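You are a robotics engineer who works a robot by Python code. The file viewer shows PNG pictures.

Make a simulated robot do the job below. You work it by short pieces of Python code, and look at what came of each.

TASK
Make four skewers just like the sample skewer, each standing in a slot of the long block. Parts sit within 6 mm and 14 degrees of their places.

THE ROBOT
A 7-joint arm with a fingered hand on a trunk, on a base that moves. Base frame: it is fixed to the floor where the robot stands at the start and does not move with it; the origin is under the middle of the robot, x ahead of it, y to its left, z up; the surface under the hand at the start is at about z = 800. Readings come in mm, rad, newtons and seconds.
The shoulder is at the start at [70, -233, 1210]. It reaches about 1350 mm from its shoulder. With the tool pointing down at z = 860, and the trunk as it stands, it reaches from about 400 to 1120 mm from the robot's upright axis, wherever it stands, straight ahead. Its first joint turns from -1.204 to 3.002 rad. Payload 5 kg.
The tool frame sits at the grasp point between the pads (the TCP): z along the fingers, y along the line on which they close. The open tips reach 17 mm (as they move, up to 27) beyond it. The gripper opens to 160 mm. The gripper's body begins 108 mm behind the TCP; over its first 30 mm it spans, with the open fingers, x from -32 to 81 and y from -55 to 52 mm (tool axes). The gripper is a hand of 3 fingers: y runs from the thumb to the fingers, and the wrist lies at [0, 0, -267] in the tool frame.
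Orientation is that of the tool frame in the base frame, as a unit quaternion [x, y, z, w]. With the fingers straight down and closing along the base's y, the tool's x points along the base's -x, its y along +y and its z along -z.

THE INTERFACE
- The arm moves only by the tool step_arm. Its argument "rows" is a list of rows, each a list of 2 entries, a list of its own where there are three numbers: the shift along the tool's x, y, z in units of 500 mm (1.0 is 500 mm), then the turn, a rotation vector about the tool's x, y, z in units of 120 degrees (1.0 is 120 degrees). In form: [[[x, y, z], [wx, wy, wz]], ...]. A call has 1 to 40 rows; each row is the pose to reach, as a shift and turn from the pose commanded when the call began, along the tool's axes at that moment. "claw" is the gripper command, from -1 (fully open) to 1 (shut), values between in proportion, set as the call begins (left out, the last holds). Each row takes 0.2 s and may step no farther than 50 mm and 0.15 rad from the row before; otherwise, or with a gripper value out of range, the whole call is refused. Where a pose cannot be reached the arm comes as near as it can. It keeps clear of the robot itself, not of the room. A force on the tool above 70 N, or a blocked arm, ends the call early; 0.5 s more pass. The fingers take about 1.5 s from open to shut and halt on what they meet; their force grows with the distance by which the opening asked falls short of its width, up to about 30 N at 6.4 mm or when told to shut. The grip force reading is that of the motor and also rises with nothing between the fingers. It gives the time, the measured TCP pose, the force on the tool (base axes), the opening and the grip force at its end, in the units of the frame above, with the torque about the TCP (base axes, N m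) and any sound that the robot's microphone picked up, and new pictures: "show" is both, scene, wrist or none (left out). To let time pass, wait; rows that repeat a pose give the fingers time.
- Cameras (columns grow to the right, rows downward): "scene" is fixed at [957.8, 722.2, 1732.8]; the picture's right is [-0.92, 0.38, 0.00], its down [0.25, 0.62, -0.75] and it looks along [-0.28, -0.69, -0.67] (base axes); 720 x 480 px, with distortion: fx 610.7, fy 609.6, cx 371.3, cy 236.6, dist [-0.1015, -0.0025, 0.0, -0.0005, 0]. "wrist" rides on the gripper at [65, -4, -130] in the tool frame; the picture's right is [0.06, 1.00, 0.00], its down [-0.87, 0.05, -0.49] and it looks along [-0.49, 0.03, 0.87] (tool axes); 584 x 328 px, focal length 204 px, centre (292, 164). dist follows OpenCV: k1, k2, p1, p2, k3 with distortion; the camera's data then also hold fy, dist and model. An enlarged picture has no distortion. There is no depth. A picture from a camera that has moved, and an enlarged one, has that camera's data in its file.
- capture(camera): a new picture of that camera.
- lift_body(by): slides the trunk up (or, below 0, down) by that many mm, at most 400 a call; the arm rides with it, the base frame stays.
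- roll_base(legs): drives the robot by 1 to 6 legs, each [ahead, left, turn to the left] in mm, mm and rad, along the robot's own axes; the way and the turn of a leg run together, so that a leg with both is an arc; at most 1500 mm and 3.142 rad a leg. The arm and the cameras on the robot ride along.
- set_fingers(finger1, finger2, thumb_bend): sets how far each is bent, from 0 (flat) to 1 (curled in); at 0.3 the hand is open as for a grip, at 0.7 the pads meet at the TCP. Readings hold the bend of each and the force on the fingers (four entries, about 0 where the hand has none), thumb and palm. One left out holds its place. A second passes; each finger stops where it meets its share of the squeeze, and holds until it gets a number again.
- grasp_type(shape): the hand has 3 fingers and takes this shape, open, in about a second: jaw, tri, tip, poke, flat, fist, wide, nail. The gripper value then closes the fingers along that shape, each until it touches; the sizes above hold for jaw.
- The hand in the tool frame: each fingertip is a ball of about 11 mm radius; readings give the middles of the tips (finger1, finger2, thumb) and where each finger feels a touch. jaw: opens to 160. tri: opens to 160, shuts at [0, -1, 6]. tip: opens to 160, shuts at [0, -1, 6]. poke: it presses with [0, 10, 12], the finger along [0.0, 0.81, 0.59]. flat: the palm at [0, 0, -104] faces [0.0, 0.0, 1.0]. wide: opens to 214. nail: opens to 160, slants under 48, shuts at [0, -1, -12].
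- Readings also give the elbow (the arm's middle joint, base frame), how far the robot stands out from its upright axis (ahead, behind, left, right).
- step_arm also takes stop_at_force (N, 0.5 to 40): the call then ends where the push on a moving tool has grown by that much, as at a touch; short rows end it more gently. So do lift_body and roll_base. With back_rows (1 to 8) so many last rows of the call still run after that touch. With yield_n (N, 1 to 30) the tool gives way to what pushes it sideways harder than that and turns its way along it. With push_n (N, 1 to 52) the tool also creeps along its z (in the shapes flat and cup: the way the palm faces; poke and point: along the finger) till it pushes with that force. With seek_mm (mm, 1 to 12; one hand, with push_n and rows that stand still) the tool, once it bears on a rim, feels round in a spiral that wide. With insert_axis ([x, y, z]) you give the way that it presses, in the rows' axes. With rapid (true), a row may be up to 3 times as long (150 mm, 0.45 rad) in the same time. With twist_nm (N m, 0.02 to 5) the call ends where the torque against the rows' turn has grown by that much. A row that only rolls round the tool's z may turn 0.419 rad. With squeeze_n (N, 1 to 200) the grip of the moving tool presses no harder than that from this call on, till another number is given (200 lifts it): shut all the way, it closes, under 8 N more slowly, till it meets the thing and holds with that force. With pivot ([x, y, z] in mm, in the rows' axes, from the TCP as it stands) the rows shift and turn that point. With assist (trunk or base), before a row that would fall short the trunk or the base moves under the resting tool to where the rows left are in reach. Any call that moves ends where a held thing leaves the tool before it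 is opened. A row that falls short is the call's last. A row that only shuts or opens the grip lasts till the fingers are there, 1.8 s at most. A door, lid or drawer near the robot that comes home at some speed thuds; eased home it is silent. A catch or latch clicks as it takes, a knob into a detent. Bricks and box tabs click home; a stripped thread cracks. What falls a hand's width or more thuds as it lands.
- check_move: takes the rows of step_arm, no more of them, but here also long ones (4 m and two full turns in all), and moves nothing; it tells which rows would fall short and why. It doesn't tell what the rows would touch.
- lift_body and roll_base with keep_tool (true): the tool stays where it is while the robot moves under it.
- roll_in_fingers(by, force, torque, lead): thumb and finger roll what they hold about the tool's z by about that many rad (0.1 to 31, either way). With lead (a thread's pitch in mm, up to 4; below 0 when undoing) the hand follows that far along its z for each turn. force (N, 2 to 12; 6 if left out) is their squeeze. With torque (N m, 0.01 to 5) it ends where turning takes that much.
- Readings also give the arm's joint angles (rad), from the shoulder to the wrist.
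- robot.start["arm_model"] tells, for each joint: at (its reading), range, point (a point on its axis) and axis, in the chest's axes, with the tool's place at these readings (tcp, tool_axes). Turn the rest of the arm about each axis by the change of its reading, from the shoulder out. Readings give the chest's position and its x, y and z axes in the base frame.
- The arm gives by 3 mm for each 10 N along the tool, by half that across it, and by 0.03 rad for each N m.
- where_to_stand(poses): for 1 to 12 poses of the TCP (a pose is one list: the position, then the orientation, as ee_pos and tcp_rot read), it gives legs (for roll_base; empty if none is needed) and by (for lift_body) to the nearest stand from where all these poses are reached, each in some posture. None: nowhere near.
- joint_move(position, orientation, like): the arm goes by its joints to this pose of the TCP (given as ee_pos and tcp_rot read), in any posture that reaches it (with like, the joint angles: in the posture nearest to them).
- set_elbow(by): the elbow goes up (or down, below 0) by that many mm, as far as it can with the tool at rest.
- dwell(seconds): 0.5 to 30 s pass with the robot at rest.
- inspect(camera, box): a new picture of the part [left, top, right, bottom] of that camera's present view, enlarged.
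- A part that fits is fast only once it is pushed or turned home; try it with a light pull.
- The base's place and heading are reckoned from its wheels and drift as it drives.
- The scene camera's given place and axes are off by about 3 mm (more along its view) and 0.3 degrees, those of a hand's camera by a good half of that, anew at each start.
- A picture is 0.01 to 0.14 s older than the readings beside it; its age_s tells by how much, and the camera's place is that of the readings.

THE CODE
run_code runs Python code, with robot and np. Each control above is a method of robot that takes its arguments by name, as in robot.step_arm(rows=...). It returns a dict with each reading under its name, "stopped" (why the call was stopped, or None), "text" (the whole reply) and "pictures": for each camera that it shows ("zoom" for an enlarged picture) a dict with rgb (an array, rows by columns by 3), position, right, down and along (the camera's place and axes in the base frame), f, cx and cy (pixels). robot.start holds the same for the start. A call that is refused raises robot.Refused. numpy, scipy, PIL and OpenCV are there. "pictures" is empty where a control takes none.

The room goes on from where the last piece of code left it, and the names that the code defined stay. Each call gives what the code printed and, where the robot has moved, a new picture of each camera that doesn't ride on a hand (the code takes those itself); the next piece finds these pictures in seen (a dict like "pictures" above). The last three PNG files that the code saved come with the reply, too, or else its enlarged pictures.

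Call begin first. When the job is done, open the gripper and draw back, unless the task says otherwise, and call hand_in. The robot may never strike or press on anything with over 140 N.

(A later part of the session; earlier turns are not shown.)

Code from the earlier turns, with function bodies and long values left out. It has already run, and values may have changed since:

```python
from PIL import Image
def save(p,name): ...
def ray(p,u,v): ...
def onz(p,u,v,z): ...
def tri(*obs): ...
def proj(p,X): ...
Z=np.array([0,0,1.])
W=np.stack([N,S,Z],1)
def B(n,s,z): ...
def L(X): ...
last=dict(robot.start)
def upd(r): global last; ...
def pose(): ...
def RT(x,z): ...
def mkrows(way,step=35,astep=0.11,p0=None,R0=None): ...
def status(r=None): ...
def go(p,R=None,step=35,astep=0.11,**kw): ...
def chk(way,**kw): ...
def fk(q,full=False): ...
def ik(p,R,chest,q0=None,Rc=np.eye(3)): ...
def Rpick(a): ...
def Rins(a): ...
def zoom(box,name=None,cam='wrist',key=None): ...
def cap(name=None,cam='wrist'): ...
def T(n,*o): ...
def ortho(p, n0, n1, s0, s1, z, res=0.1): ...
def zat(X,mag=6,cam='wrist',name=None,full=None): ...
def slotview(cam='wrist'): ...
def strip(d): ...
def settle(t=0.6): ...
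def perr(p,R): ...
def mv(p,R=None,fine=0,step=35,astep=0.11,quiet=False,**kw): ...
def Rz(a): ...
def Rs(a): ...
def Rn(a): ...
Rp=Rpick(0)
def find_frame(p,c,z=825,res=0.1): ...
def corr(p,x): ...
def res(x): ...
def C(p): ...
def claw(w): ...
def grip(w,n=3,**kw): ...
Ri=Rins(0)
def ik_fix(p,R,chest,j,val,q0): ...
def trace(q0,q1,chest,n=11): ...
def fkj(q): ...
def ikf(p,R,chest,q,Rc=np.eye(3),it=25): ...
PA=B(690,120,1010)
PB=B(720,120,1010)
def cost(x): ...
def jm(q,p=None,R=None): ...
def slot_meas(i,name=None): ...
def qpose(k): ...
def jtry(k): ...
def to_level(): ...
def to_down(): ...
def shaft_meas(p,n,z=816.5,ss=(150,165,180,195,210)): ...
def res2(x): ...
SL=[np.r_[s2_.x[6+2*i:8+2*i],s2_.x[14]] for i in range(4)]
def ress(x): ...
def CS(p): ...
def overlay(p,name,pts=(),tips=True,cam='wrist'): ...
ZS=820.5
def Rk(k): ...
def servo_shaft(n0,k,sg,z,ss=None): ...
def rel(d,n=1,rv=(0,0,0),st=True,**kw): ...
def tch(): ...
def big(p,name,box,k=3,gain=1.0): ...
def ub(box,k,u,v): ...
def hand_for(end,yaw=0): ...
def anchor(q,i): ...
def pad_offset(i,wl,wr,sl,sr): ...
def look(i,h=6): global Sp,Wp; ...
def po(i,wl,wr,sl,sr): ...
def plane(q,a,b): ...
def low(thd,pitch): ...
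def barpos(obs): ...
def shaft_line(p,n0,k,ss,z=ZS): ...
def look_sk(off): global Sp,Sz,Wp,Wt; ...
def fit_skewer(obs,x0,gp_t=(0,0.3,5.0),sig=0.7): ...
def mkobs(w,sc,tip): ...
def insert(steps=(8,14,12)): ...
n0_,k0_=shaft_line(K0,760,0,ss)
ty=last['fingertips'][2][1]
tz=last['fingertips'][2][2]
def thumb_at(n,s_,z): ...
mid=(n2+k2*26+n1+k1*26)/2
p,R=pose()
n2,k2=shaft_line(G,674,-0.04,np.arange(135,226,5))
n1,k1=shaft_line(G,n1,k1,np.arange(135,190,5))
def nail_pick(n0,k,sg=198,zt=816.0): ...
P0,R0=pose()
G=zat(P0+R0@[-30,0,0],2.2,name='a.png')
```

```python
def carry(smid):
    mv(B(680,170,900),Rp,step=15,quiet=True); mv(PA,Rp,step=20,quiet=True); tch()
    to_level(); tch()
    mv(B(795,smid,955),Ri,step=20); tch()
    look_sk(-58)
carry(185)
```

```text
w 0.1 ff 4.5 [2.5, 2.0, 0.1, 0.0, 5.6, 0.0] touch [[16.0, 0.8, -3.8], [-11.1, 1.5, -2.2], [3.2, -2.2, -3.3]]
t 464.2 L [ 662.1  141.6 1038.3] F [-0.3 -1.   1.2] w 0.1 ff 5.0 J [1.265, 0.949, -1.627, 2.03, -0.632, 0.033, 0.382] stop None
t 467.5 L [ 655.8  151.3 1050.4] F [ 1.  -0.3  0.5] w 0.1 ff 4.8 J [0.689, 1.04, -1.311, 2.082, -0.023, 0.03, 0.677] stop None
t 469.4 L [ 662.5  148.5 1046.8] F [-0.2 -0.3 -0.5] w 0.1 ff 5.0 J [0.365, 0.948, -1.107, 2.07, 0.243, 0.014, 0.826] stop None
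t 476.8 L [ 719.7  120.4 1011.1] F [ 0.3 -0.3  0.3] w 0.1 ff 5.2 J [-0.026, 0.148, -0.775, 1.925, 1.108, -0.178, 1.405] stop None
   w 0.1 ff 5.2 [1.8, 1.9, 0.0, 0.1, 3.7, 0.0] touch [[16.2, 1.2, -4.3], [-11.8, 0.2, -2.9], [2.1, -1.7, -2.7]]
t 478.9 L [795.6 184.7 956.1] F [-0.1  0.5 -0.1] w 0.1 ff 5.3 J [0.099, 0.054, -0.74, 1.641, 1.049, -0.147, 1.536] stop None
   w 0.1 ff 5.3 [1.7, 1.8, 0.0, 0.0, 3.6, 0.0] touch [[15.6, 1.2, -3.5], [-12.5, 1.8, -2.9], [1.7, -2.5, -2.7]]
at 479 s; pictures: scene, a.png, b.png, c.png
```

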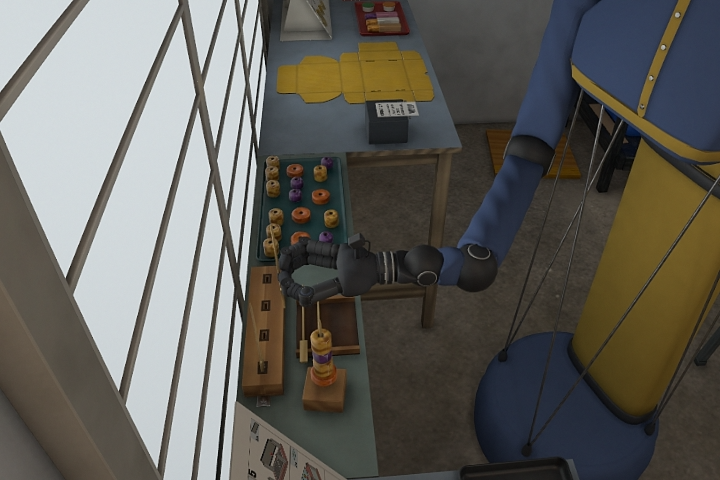

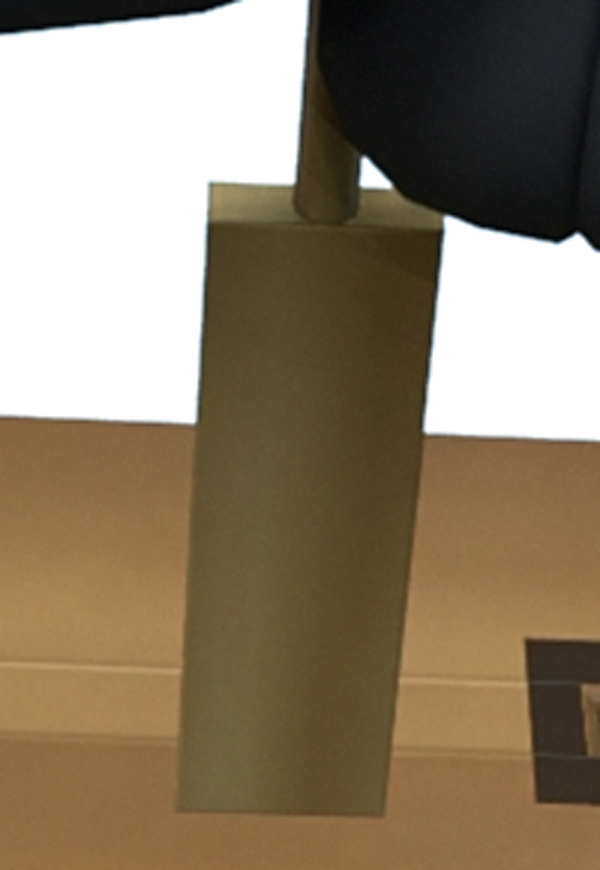

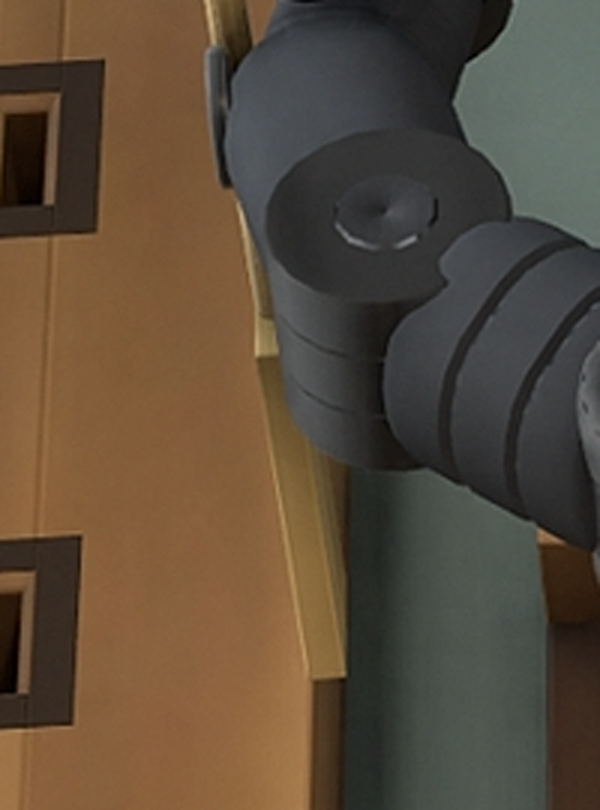

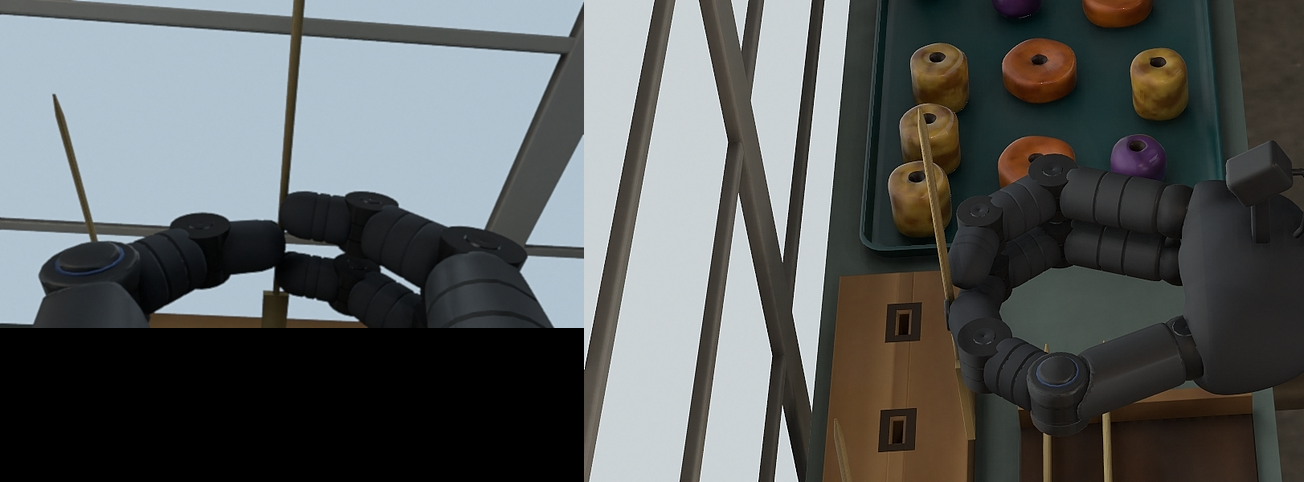

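```python
obs=mkobs([(208,223),(442,231),(209,183),None,(176,811),(385,816)],[(256,358),None,(310,680),(347,677)],(919,107))
e_t,Re_t=fit_skewer(obs,[790,187,871],gp_t=(0,-1.0,-3.5),sig=1.0); print(e_t.round(2))
def over_slot(i):
    p,R=hand_for(W@(SL[i]+[0,0,7])); print(L(p),L(R).round(3))
    mv(p+Z*15,R,step=12,stop_at_force=3); mv(p,R,step=10); tch(); look(i)
over_slot(2)
```

```text
end [791.31 186.97 871.72] rot deg (n,s,z) [0.66 0.94 1.56] len [ 48.4 198.1] sceneoff [-1.2 -1.2  1.1] maxres 2.2
[-84.4   -1.83  -3.97]
[833.3856341  222.19937035 927.29715037] [[-0.013 -0.027  1.   ]
 [ 0.006 -1.    -0.027]
 [ 1.     0.006  0.013]]
t 482.2 L [832.5 221.3 942. ] F [-0.3 -1.  -0.5] w 0.1 ff 4.9 J [0.178, -0.019, -0.726, 1.477, 1.056, -0.099, 1.564] stop None
t 483.7 L [832.8 224.2 926.2] F [ 0.   0.5 -0.7] w 0.1 ff 5.0 J [0.182, -0.023, -0.731, 1.436, 1.058, -0.084, 1.604] stop None
   w 0.1 ff 5.0 [1.8, 1.7, 0.0, 0.0, 3.7, 0.0] touch [[16.1, 0.7, -3.8], [-12.1, 0.6, -4.7], [2.0, -2.0, -2.9]]
at 484 s; pictures: scene, a.png
```

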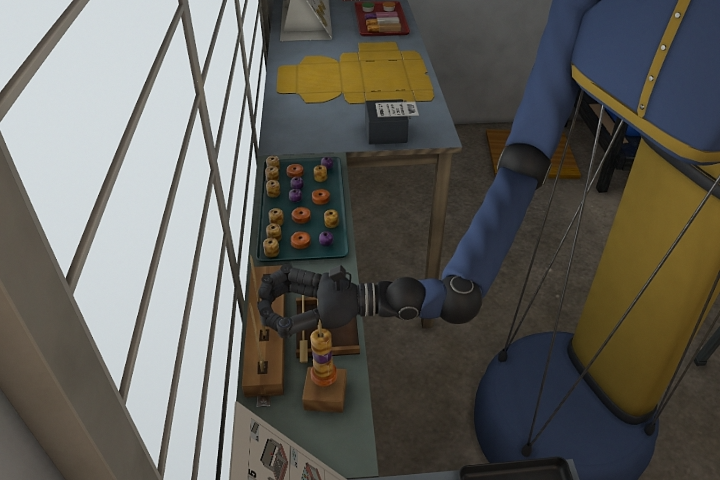

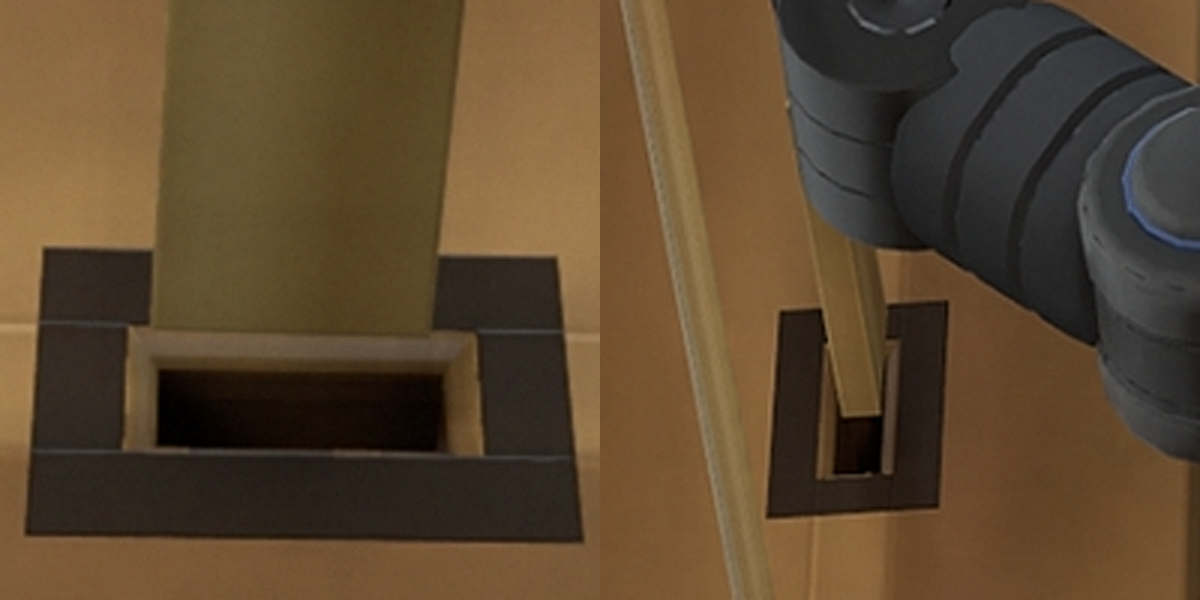

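```python
x=po(2,(152,331),(430,337),(843,417),(881,416))
rel([-x[0],-x[1],-(x[2]-2.5)],n=2); tch(); look(2)
```

```text
frame [0.74 1.65 0.  ] 0.66 [27.6 17.9]
  frame [-0.07  0.26  0.  ] 0.75 [27.9 17.9]
offset [-1.63  1.04  8.3 ] yaw -0.2 res [-0.04  0.05  0.01 -0.   -0.06 -0.   -0.02 -0.09]
t 484.8 L [835.1 222.2 920.1] F [ 0.2 -0.   0. ] w 0.1 ff 4.6 J [0.182, -0.021, -0.726, 1.426, 1.052, -0.077, 1.616] stop None
   w 0.1 ff 4.6 [1.8, 1.9, 0.0, 0.1, 3.7, 0.0] touch [[15.8, 1.6, -4.3], [-12.1, 1.2, -3.8], [1.7, -2.2, -3.5]]
at 485 s; pictures: scene, a.png
```

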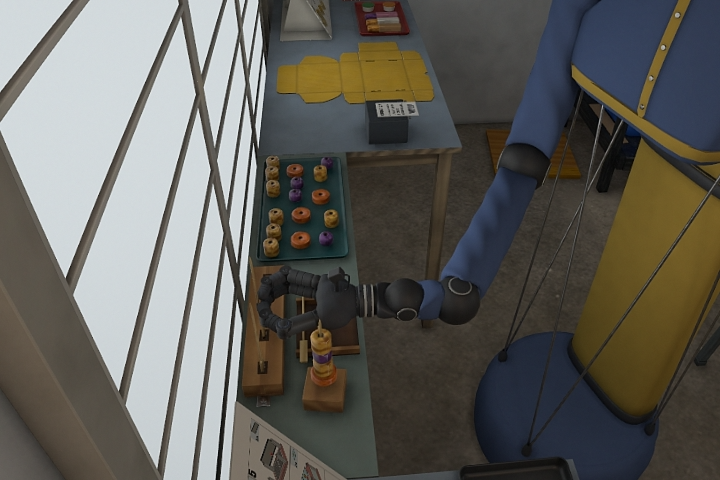

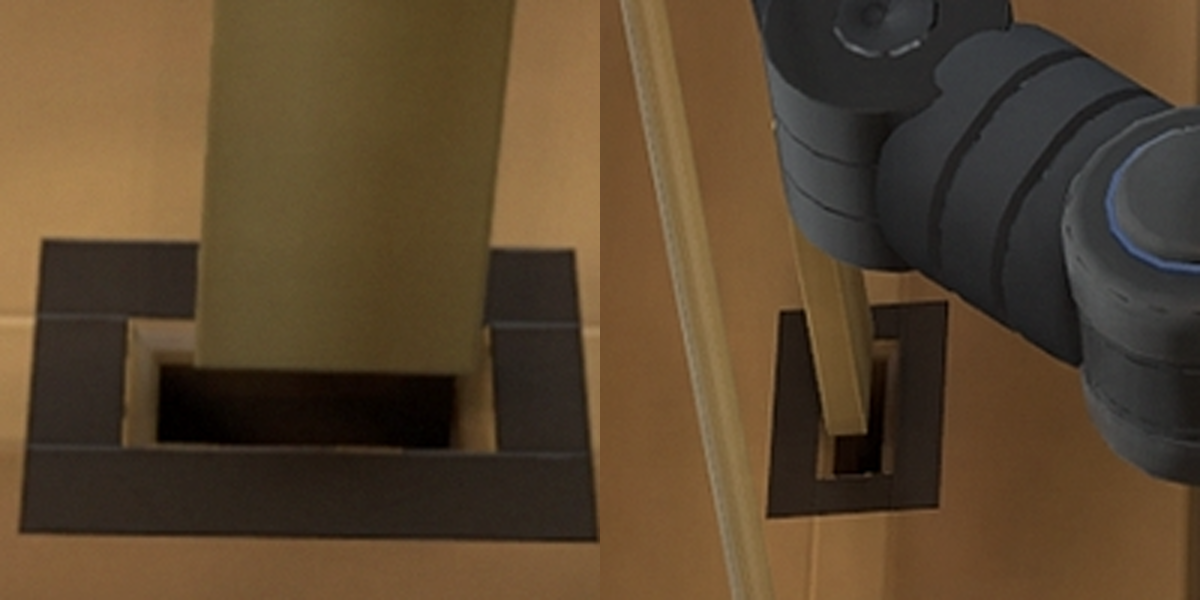

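```python
x=po(2,(196,368),(475,375),(828,435),(866,434))
rel([-x[0]*0.7,-x[1]*0.7,-0.5]); tch(); look(2)
```

```text
frame [1.05 1.28 0.  ] 0.68 [27.7 17.9]
  frame [-0.07  0.26  0.  ] 0.7 [27.9 17.9]
offset [ 0.53 -1.19  2.71] yaw -0.5 res [-0.05 -0.01  0.06  0.   -0.01  0.05  0.02 -0.02]
t 485.7 L [833.  222.2 920.3] F [ 1.7  0.2 -0.5] w 0.1 ff 5.2 J [0.18, -0.023, -0.726, 1.424, 1.054, -0.077, 1.616] stop None
   w 0.1 ff 5.2 [1.8, 1.7, 0.0, 0.1, 3.7, 0.1] touch [[16.1, 0.5, -4.4], [-12.1, 1.3, -4.0], [2.1, -1.6, -3.6]]
at 486 s; pictures: scene, a.png
```

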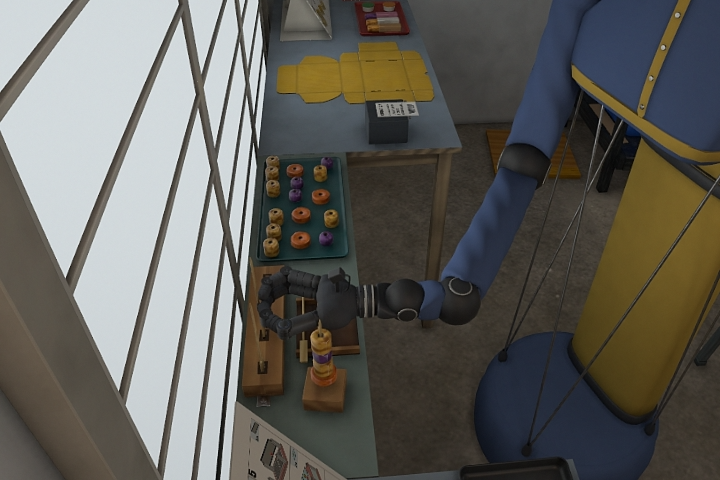

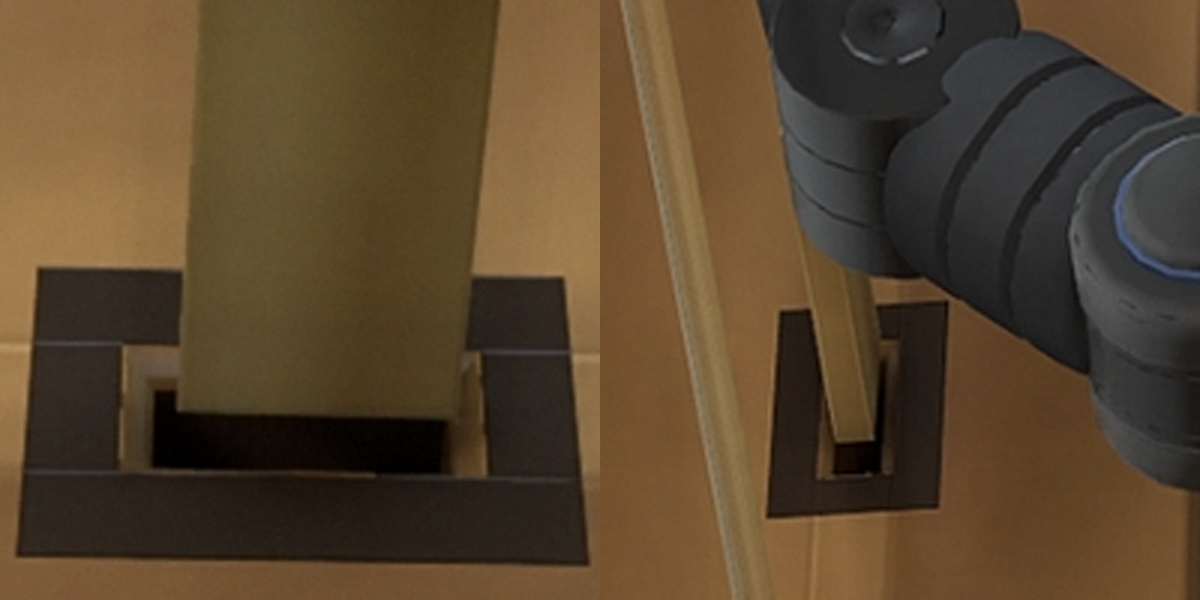

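```python
x=po(2,(177,411),(456,419),(836,443),(874,441))
insert((9,13,13)); look(2)
```

```text
frame [-0.19  1.93  0.  ] 0.67 [27.5 17.8]
  frame [-0.07  0.26  0.  ] 0.71 [27.9 17.9]
offset [-0.22 -0.6   2.26] yaw -0.6 res [-0.04  0.03  0.02 -0.   -0.05 -0.02 -0.01 -0.04]
STOP stopped in row 4: the force on the tool changed by as much as was asked; the commanded pos
t 487.0 L [835.  222.7 916.1] F [ 0.5  0.1 -0.6] w 0.1 ff 4.9 J [0.182, -0.026, -0.724, 1.414, 1.051, -0.068, 1.621] stop stopped in row 4: the force on the tool changed by as much as was asked; the commanded pose now lies on the row's line, as far along as the tool got
   w 0.1 ff 4.9 [1.8, 3.1, 0.0, 0.0, 4.7, 0.1] touch [[16.0, 1.2, -4.4], [-12.7, 0.7, -2.0], [2.5, -2.5, -2.5]]
went down 4.2
at 487 s; pictures: scene, a.png
```

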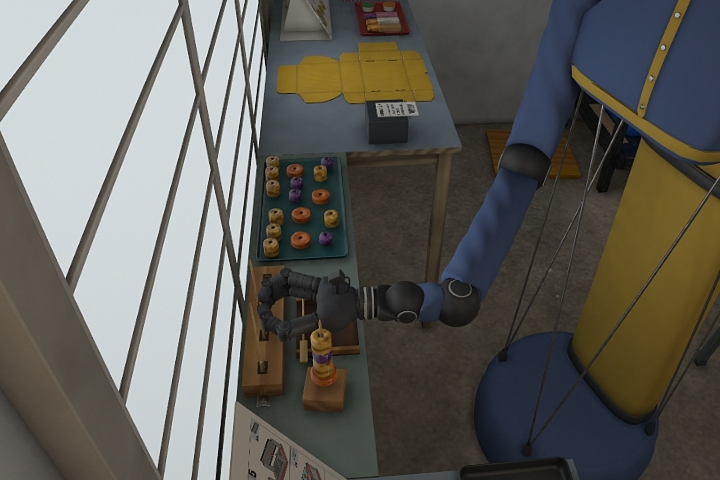

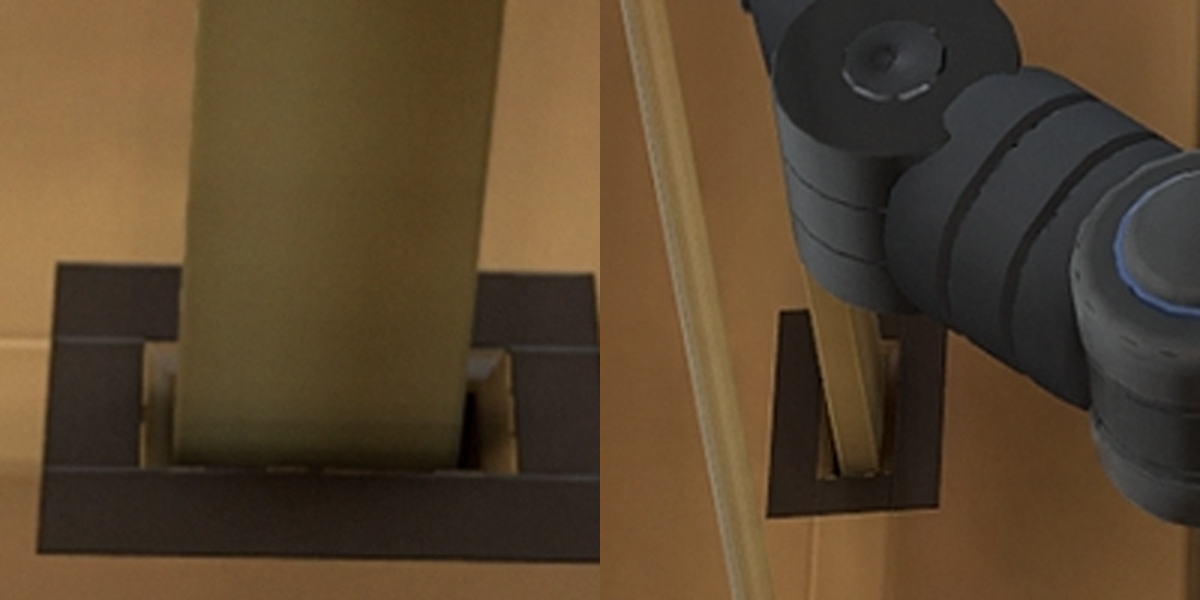

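```python
rel([0,-0.4,0]); insert((7,13,13)); look(2)
```

```text
t 487.9 L [835.  223.6 916.6] F [ 0.4 -0.4 -0.4] w 0.1 ff 4.6 J [0.18, -0.024, -0.724, 1.415, 1.051, -0.07, 1.621] stop None
t 489.4 L [836.2 222.5 908. ] F [-0.6  0.5 -0.3] w 0.1 ff 4.8 J [0.178, -0.028, -0.721, 1.398, 1.047, -0.058, 1.634] stop None
   w 0.1 ff 4.8 [2.2, 2.7, 0.0, 0.0, 5.2, 0.0] touch [[16.7, 1.7, -2.5], [-12.3, 1.0, -2.7], [0.5, -1.5, -3.2]]
t 491.5 L [835.5 223.8 895.8] F [ 0.   0.2 -0.6] w 0.1 ff 5.2 J [0.178, -0.033, -0.716, 1.368, 1.042, -0.04, 1.655] stop None
   w 0.1 ff 5.2 [2.4, 2.7, 0.0, 0.1, 5.2, 0.0] touch [[16.7, 0.7, -3.4], [-11.4, 1.2, -2.9], [0.5, -2.3, -2.6]]
STOP stopped in row 4: the force on the tool changed by as much as was asked; the commanded pos
t 492.9 L [834.4 222.  891.6] F [ 0.6  0.1 -0.6] w 0.1 ff 5.0 J [0.175, -0.035, -0.712, 1.36, 1.04, -0.031, 1.662] stop stopped in row 4: the force on the tool changed by as much as was asked; the commanded pose now lies on the row's line, as far along as the tool got
   w 0.1 ff 5.0 [2.5, 2.6, 0.0, 0.1, 5.8, 0.1] touch [[15.8, 1.2, -4.1], [-13.7, 1.8, -3.3], [-2.8, -1.7, -2.7]]
went down 25.0
at 493 s; pictures: scene, a.png
```

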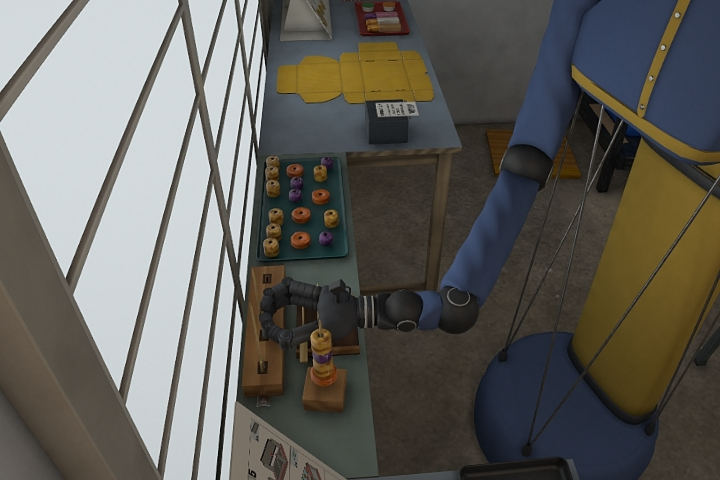

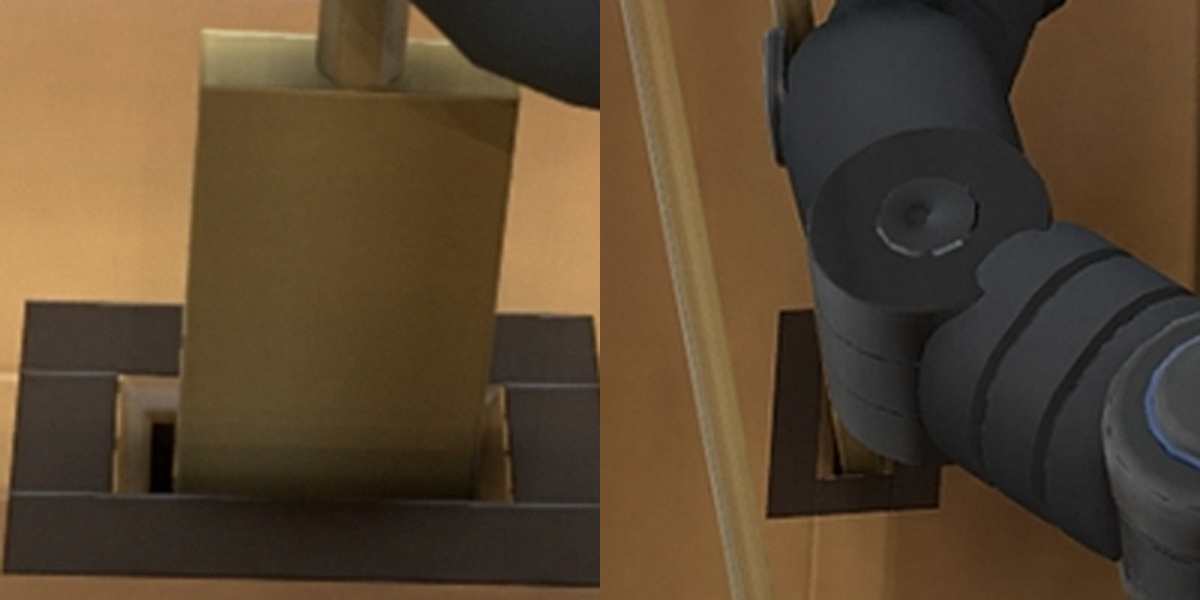

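```python
def leave():
    grip(13,5); P0,R0=pose()
    mv(P0-R0[:,2]*35,R0,step=7,stop_at_force=3)
    p=L(pose()[0]); mv(B(765,min(p[1],190),950),Ri,step=20,quiet=True)
    mv(PB,Ri,quiet=True); to_down()
leave()
r=upd(robot.grasp_type(shape='jaw')); grip(40,7); ty=last['fingertips'][2][1]; tz=last['fingertips'][2][2]
mv(thumb_at(744,212,842),Rp,fine=1)
G=zat(B(735,200,820),2.0); overlay(G,'b.png'); n1,k1=shaft_line(G,n1,k1,np.arange(140,205,5)); n0_,k0_=shaft_line(G,n0_,k0_,np.arange(140,195,5))
mid=(n1+k1*22+n0_+k0_*22)/2; print(mid)
mv(thumb_at(mid-0.5,212,825.5),Rp,step=4,stop_at_force=2); tch()
if not last['stopped']:
    rows=mkrows([(thumb_at(mid-6,212,823.5),Rp),(thumb_at(703,212,823),Rp)],step=2.5)
    upd(robot.step_arm(rows=rows,stop_at_force=2.5)); settle(); status(); tch()
G=zat(B(705,200,820),1.8,name='a.png')
```

```text
w 10.9 ff 0.1 [[14.1, 17.9, -11.0], [-15.2, 16.3, -11.3], [0.3, -18.3, -13.2]] [0.1, 0.1, 0.0, 0.1, 0.0, 0.1] None
t 497.2 L [800.5 223.6 892.6] F [-0.1 -0.4 -0.2] w 10.9 ff 0.1 J [0.129, -0.04, -0.73, 1.408, 1.061, -0.016, 1.63] stop None
t 506.4 L [ 676.2  145.3 1038.9] F [ 0.9 -0.1 -0.5] w 11.0 ff 0.0 J [0.148, 0.754, -1.009, 2.035, 0.572, -0.021, 0.998] stop None
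t 508.0 L [ 662.6  149.3 1046.9] F [-0.7 -0.   0.3] w 11.0 ff 0.0 J [0.353, 0.942, -1.089, 2.07, 0.234, 0.014, 0.824] stop None
t 510.1 L [ 655.8  150.4 1050.1] F [-0.1 -0.3 -0.9] w 11.0 ff 0.1 J [0.667, 1.037, -1.285, 2.079, -0.037, 0.033, 0.668] stop None
t 513.4 L [ 663.2  141.4 1037.4] F [ 0.2  0.3 -0.1] w 11.0 ff 0.0 J [1.262, 0.951, -1.621, 2.033, -0.632, 0.028, 0.384] stop None
t 516.2 L [ 689.6  120.2 1010.1] F [0.  0.2 0. ] w 11.0 ff 0.0 J [1.721, 0.478, -2.044, 1.899, -1.148, -0.005, 0.122] stop None
w 40.0 ff 0.1 [[15.0, 29.9, 6.4], [-14.1, 29.6, 6.7], [0.1, -32.1, 4.7]] [0.0, 0.1, 0.1, 0.0, 0.0, 0.0] None
t 524.8 L [712.1 213.1 847.9] F [-0.3 -1.  -0.2] w 40.0 ff 0.0 J [1.492, 0.267, -2.098, 1.546, -1.023, -0.068, 0.016] stop None
line n190=728.07 k=0.0047 npts=12 res=0.07
line n190=758.00 k=0.0092 npts=9 res=0.06
743.1918410131535
t 526.7 L [711.8 210.3 827.3] F [-0.3 -1.  -0.9] w 40.0 ff 0.0 J [1.468, 0.262, -2.105, 1.525, -1.007, -0.08, 0.003] stop None
   w 40.0 ff 0.0 [0.1, 0.0, 0.0, 0.1, 0.0, 0.0] touch None
t 531.1 L [668.2 213.4 829. ] F [ 1.3  0.8 -0.9] w 40.0 ff 0.0 J [1.459, 0.262, -2.093, 1.607, -1.025, -0.131, 0.073] stop None
   w 40.0 ff 0.0 [0.0, 0.1, 0.1, 0.1, 0.0, 0.0] touch None
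at 531 s; pictures: scene, b.png, a.png
```

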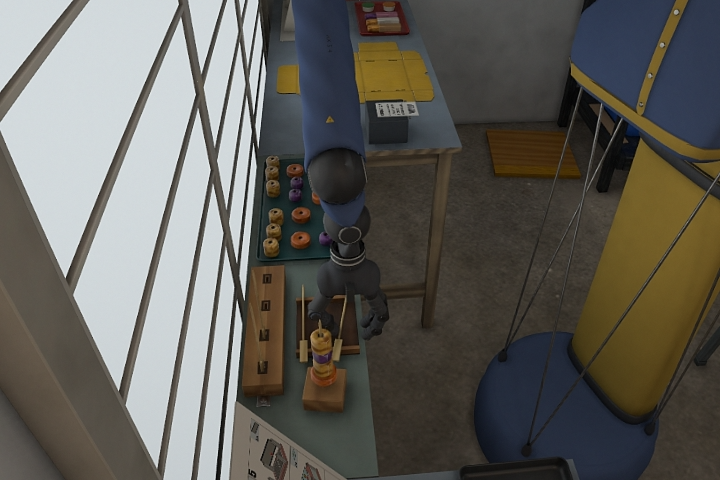

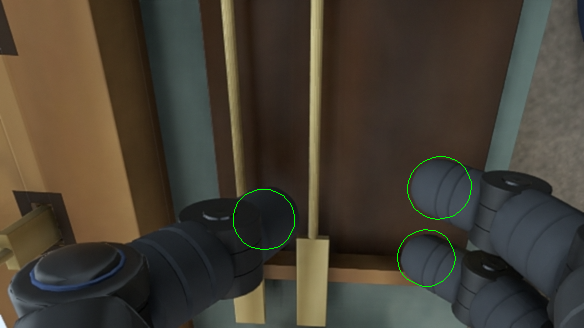

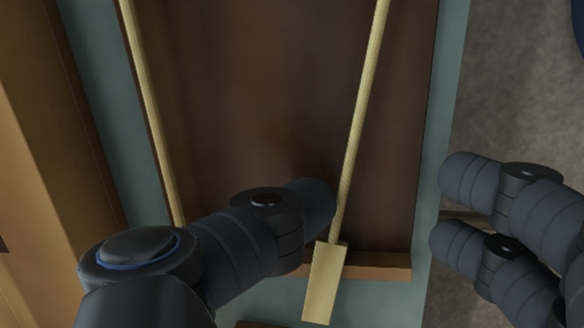

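```python
def to_nail(n0,k):
    rel([3,0,0]); p,R=pose(); mv(p+Z*25,Rp,step=8,quiet=True)
    mv(B(690,180,890),Rp,quiet=True)
    upd(robot.grasp_type(shape='nail')); grip(14,8,squeeze_n=5)
    mv(B(n0,198,850),Rk(k))
    G=zat(B(n0+10,195,820),1.7,name='c.png')
    n0,k=shaft_line(G,n0,k,np.arange(135,226,5))
    sh=[L(onz(C(G),*proj(C(G),B(n0+k*(s_-190),s_,822.5)),822.5)) for s_ in (230,)]
    im=ortho(C(G),n0-25,n0+35,200,300,822.5,0.2); Image.fromarray(im).save('b.png')
    return n0,k
n1,k1=shaft_line(G,683,0.2,np.arange(150,200,5))
n1,k1=to_nail(n1,k1)
```

```text
line n190=683.01 k=0.1905 npts=10 res=0.04
t 532.4 L [671.1 212.6 829.3] F [0.4 1.  0.5] w 40.0 ff 0.2 J [1.457, 0.267, -2.091, 1.604, -1.019, -0.129, 0.065] stop None
w 14.8 ff 0.0 [[15.6, 17.4, -11.6], [-15.2, 17.9, -12.5], [0.4, -20.0, -14.0]] [0.0, 0.0, 0.1, 0.1, 0.1, 0.0] None
t 542.2 L [683.4 198.8 850.5] F [-0.4  0.3 -0.1] w 14.8 ff 0.2 J [1.466, 0.297, -2.063, 1.618, -1.059, -0.131, 0.236] stop None
line n190=684.24 k=0.1887 npts=19 res=0.11
at 542 s; pictures: scene, c.png, b.png
```

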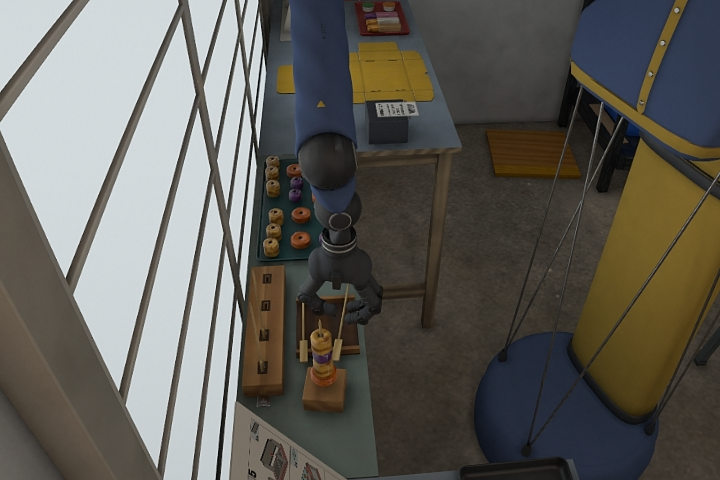

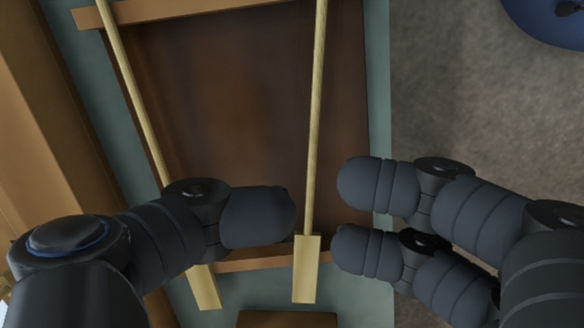

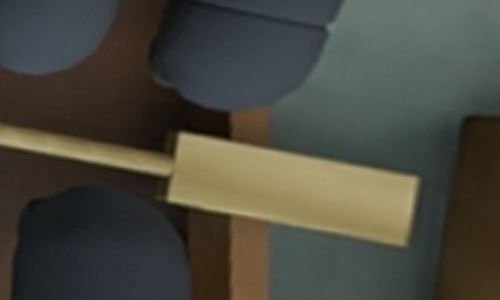

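```python
nail_pick(n1,k1,sg=199)
rel([0,0,10],n=3); tch(); settle(2); tch()
P0,R0=pose()
G=zat(P0+R0@[-30,0,0],2.2,name='a.png');
```

```text
t 544.3 L [686.1 199.1 823.3] F [0.4 0.2 0.4] w 14.8 ff 0.1 J [1.436, 0.291, -2.072, 1.58, -1.033, -0.14, 0.199] stop None
line n190=683.69 k=0.1888 npts=18 res=0.07
t 545.8 L [682.8 200.2 817.9] F [ 0.4  0.4 -0.5] w 14.8 ff 0.1 J [1.426, 0.29, -2.072, 1.573, -1.03, -0.145, 0.204] stop None
   w 14.8 ff 0.1 [0.1, 0.1, 0.1, 0.0, 0.0, 0.0] touch None
t 546.7 L [685.1 198.9 816.2] F [-1.   0.7 -0.4] w 14.8 ff 0.0 J [1.424, 0.288, -2.072, 1.571, -1.028, -0.145, 0.202] stop None
w 0.0 ff 5.2 [[15.4, 6.3, -11.5], [-14.8, 8.5, -12.5], [-0.4, -11.6, -13.5]] [3.0, 1.3, 0.0, 0.1, 3.9, 0.0] None
   w 0.0 ff 5.2 [3.0, 1.3, 0.0, 0.1, 3.9, 0.0] touch [[14.3, -0.5, -4.5], [-19.3, 0.4, -3.4], [3.8, -3.2, -2.3]]
t 550.2 L [683.1 199.3 826.8] F [ 0.8 -0.6 -0.2] w 0.0 ff 4.8 J [1.435, 0.29, -2.073, 1.581, -1.031, -0.14, 0.211] stop None
   w 0.0 ff 4.8 [2.9, 1.3, 0.1, 0.2, 4.3, 0.0] touch [[15.0, -0.4, -4.3], [-18.1, -0.2, -3.7], [3.9, -3.0, -3.0]]
   w 0.0 ff 5.4 [3.0, 1.3, 0.0, 0.0, 4.2, 0.0] touch [[14.6, -0.2, -3.2], [-17.3, -0.4, -3.1], [4.0, -3.2, -2.8]]
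at 552 s; pictures: scene, a.png
```

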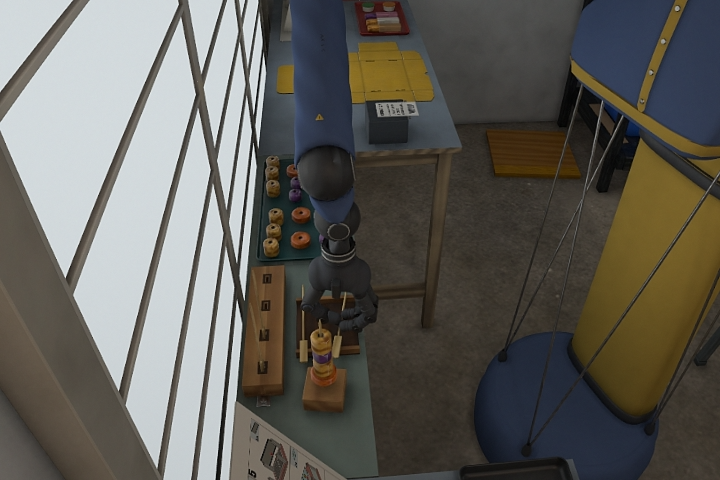

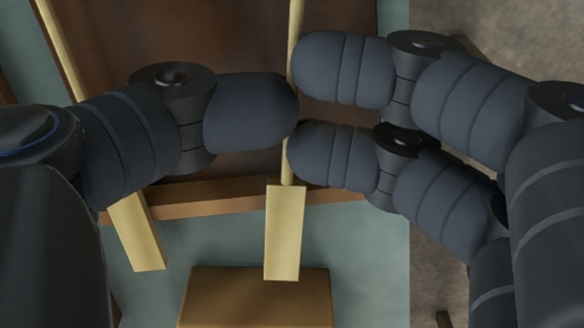

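```python
carry(135)
```

```text
w 0.0 ff 5.2 [2.8, 1.3, 0.0, 0.0, 4.3, 0.1] touch [[14.8, 0.0, -3.5], [-18.2, 0.7, -3.8], [3.3, -2.9, -2.7]]
t 559.7 L [ 662.5  142.1 1037.8] F [-1.8 -0.7 -0.3] w 0.0 ff 4.5 J [1.25, 0.948, -1.62, 2.025, -0.632, 0.026, 0.368] stop None
t 562.8 L [ 656.5  149.9 1050.5] F [0.1 0.  0.2] w 0.0 ff 4.7 J [0.693, 1.038, -1.321, 2.072, -0.019, 0.037, 0.672] stop None
t 564.8 L [ 662.4  148.9 1047.4] F [ 0.   0.  -0.3] w 0.0 ff 5.3 J [0.361, 0.942, -1.105, 2.059, 0.241, 0.024, 0.824] stop None
t 572.2 L [ 718.8  119.1 1009.5] F [-0.8  0.1  0.2] w 0.0 ff 5.0 J [-0.031, 0.147, -0.771, 1.916, 1.103, -0.169, 1.412] stop None
   w 0.0 ff 5.0 [3.2, 1.4, 0.1, 0.0, 4.4, 0.0] touch [[15.1, 0.3, -3.7], [-15.8, 0.1, -5.2], [4.0, -3.0, -2.4]]
t 574.2 L [795.9 136.6 955.5] F [-0.5 -0.3  0.1] w 0.0 ff 5.0 J [0.066, 0.129, -0.724, 1.698, 1.035, -0.166, 1.566] stop None
   w 0.0 ff 5.0 [3.0, 1.4, 0.0, 0.0, 4.4, 0.0] touch [[15.6, 0.3, -3.6], [-14.0, -0.1, -4.3], [5.0, -2.8, -1.6]]
at 574 s; pictures: scene, a.png, b.png, c.png
```

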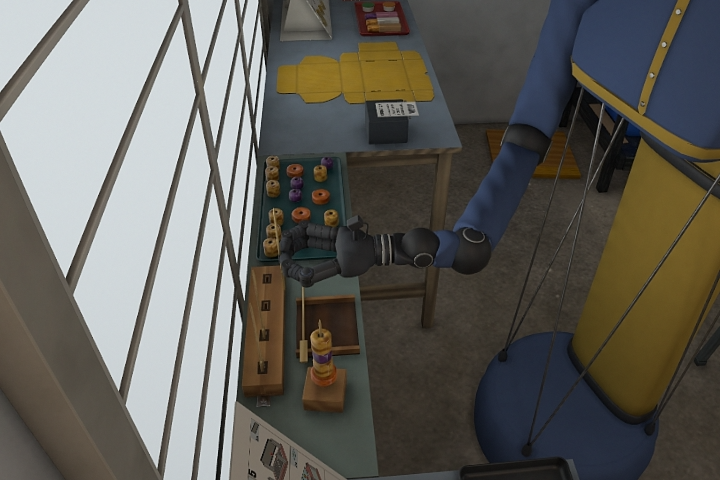

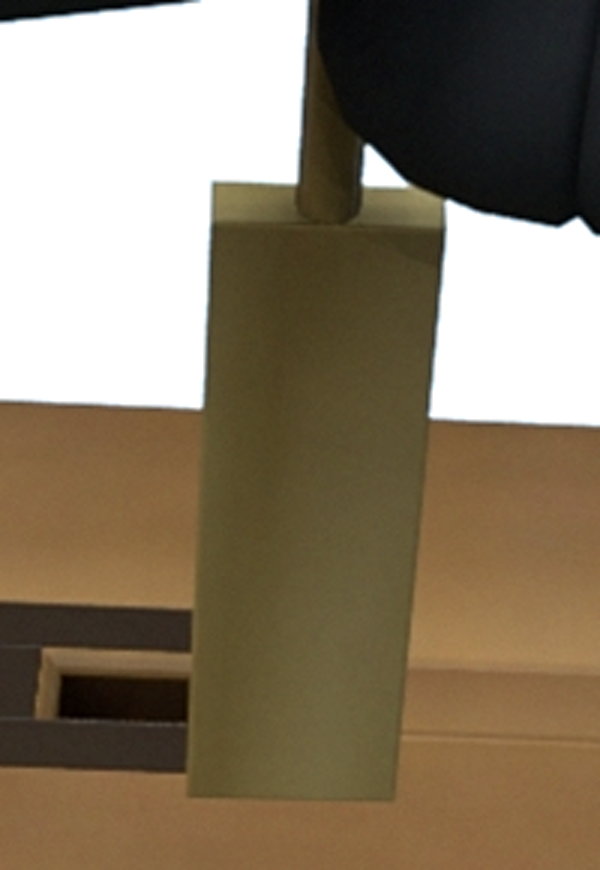

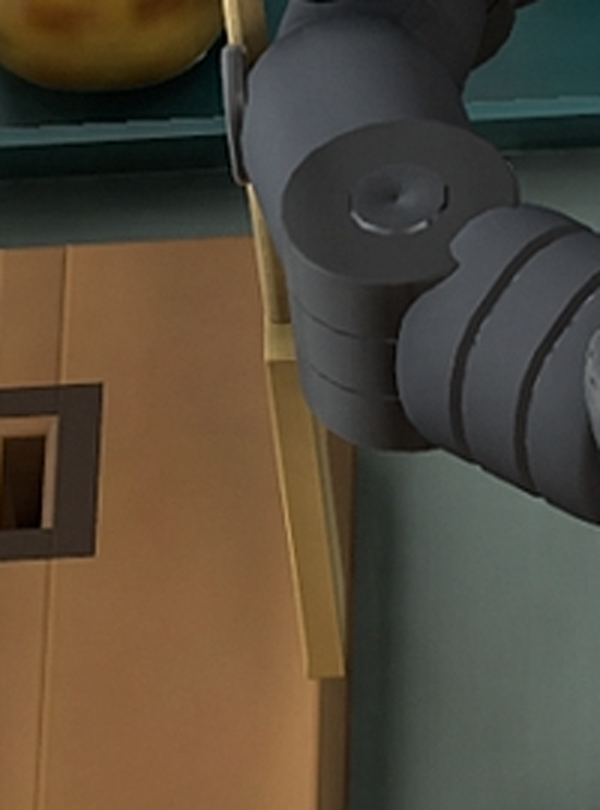

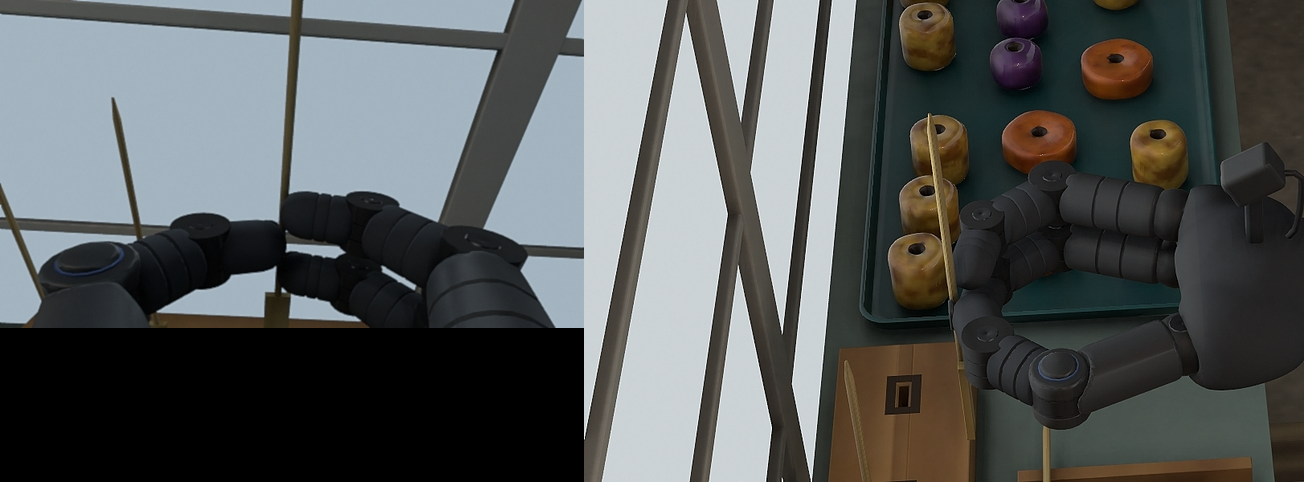

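```python
obs=mkobs([(212,224),(445,229),(213,182),None,(188,797),(395,800)],[(267,360),None,(308,678),(344,676)],(930,113))
e_t,Re_t=fit_skewer(obs,[790,137,871],gp_t=(0,-1.3,-3.3),sig=1.0); print(e_t.round(2))
over_slot(1)
```

```text
end [792.33 137.98 870.65] rot deg (n,s,z) [ 0.06 -0.23  1.84] len [ 48.6 197.7] sceneoff [-1.2 -0.7  0.4] maxres 1.8
[-84.86  -1.19  -3.31]
[834.3521682  148.11776247 927.67342727] [[ 0.007 -0.032  0.999]
 [-0.002 -0.999 -0.032]
 [ 1.    -0.001 -0.007]]
t 576.8 L [834.1 146.6 942.2] F [-0.1  1.  -0.3] w 0.0 ff 5.5 J [0.124, 0.094, -0.702, 1.592, 1.028, -0.161, 1.604] stop None
t 578.3 L [834.3 149.4 928.4] F [-0.4 -0.7 -0.1] w 0.0 ff 5.0 J [0.124, 0.08, -0.696, 1.557, 1.028, -0.138, 1.621] stop None
   w 0.0 ff 5.0 [3.0, 1.5, 0.0, 0.0, 4.3, 0.0] touch [[14.6, -0.1, -4.9], [-15.1, -0.1, -4.5], [4.9, -2.8, -2.7]]
at 578 s; pictures: scene, a.png
```

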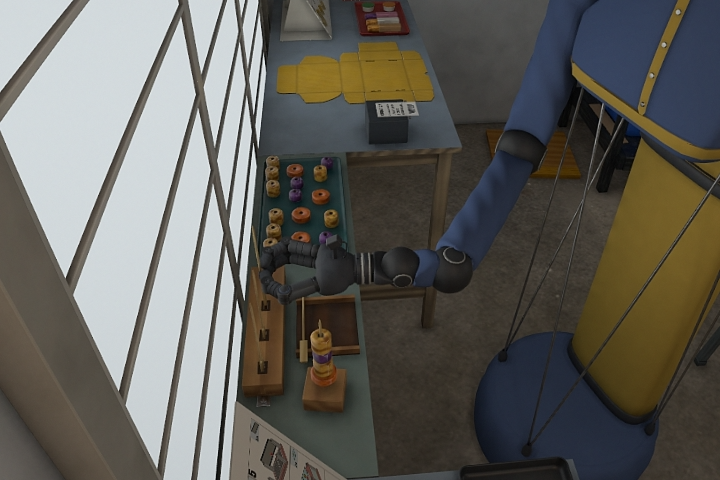

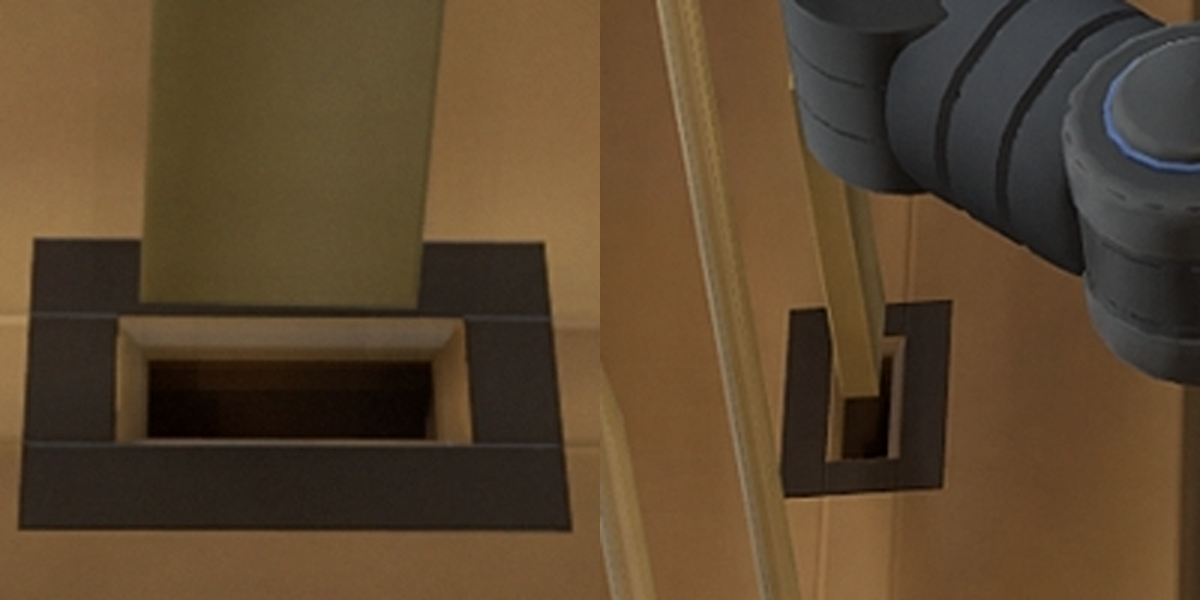

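```python
x=po(1,(139,302),(417,309),(842,398),(878,396))
rel([-x[0]*0.8,-x[1]*0.8,-(x[2]-2.5)],n=2); tch(); look(1)
```

```text
frame [0.98 2.33 0.  ] 0.68 [27.6 17.9]
  frame [-0.02 -0.34  0.  ] 0.76 [27.9 17.9]
offset [-0.85  1.1   9.02] yaw -1.2 res [ 0.02  0.02 -0.04 -0.   -0.05 -0.03  0.01 -0.02]
t 579.6 L [834.3 146.5 921.1] F [ 0.1  0.  -0.1] w 0.0 ff 4.8 J [0.122, 0.08, -0.695, 1.543, 1.025, -0.129, 1.634] stop None
   w 0.0 ff 4.8 [3.0, 1.3, 0.1, 0.0, 4.2, 0.1] touch [[14.3, 0.1, -4.9], [-14.8, -0.4, -5.2], [5.2, -3.5, -2.7]]
at 580 s; pictures: scene, a.png
```

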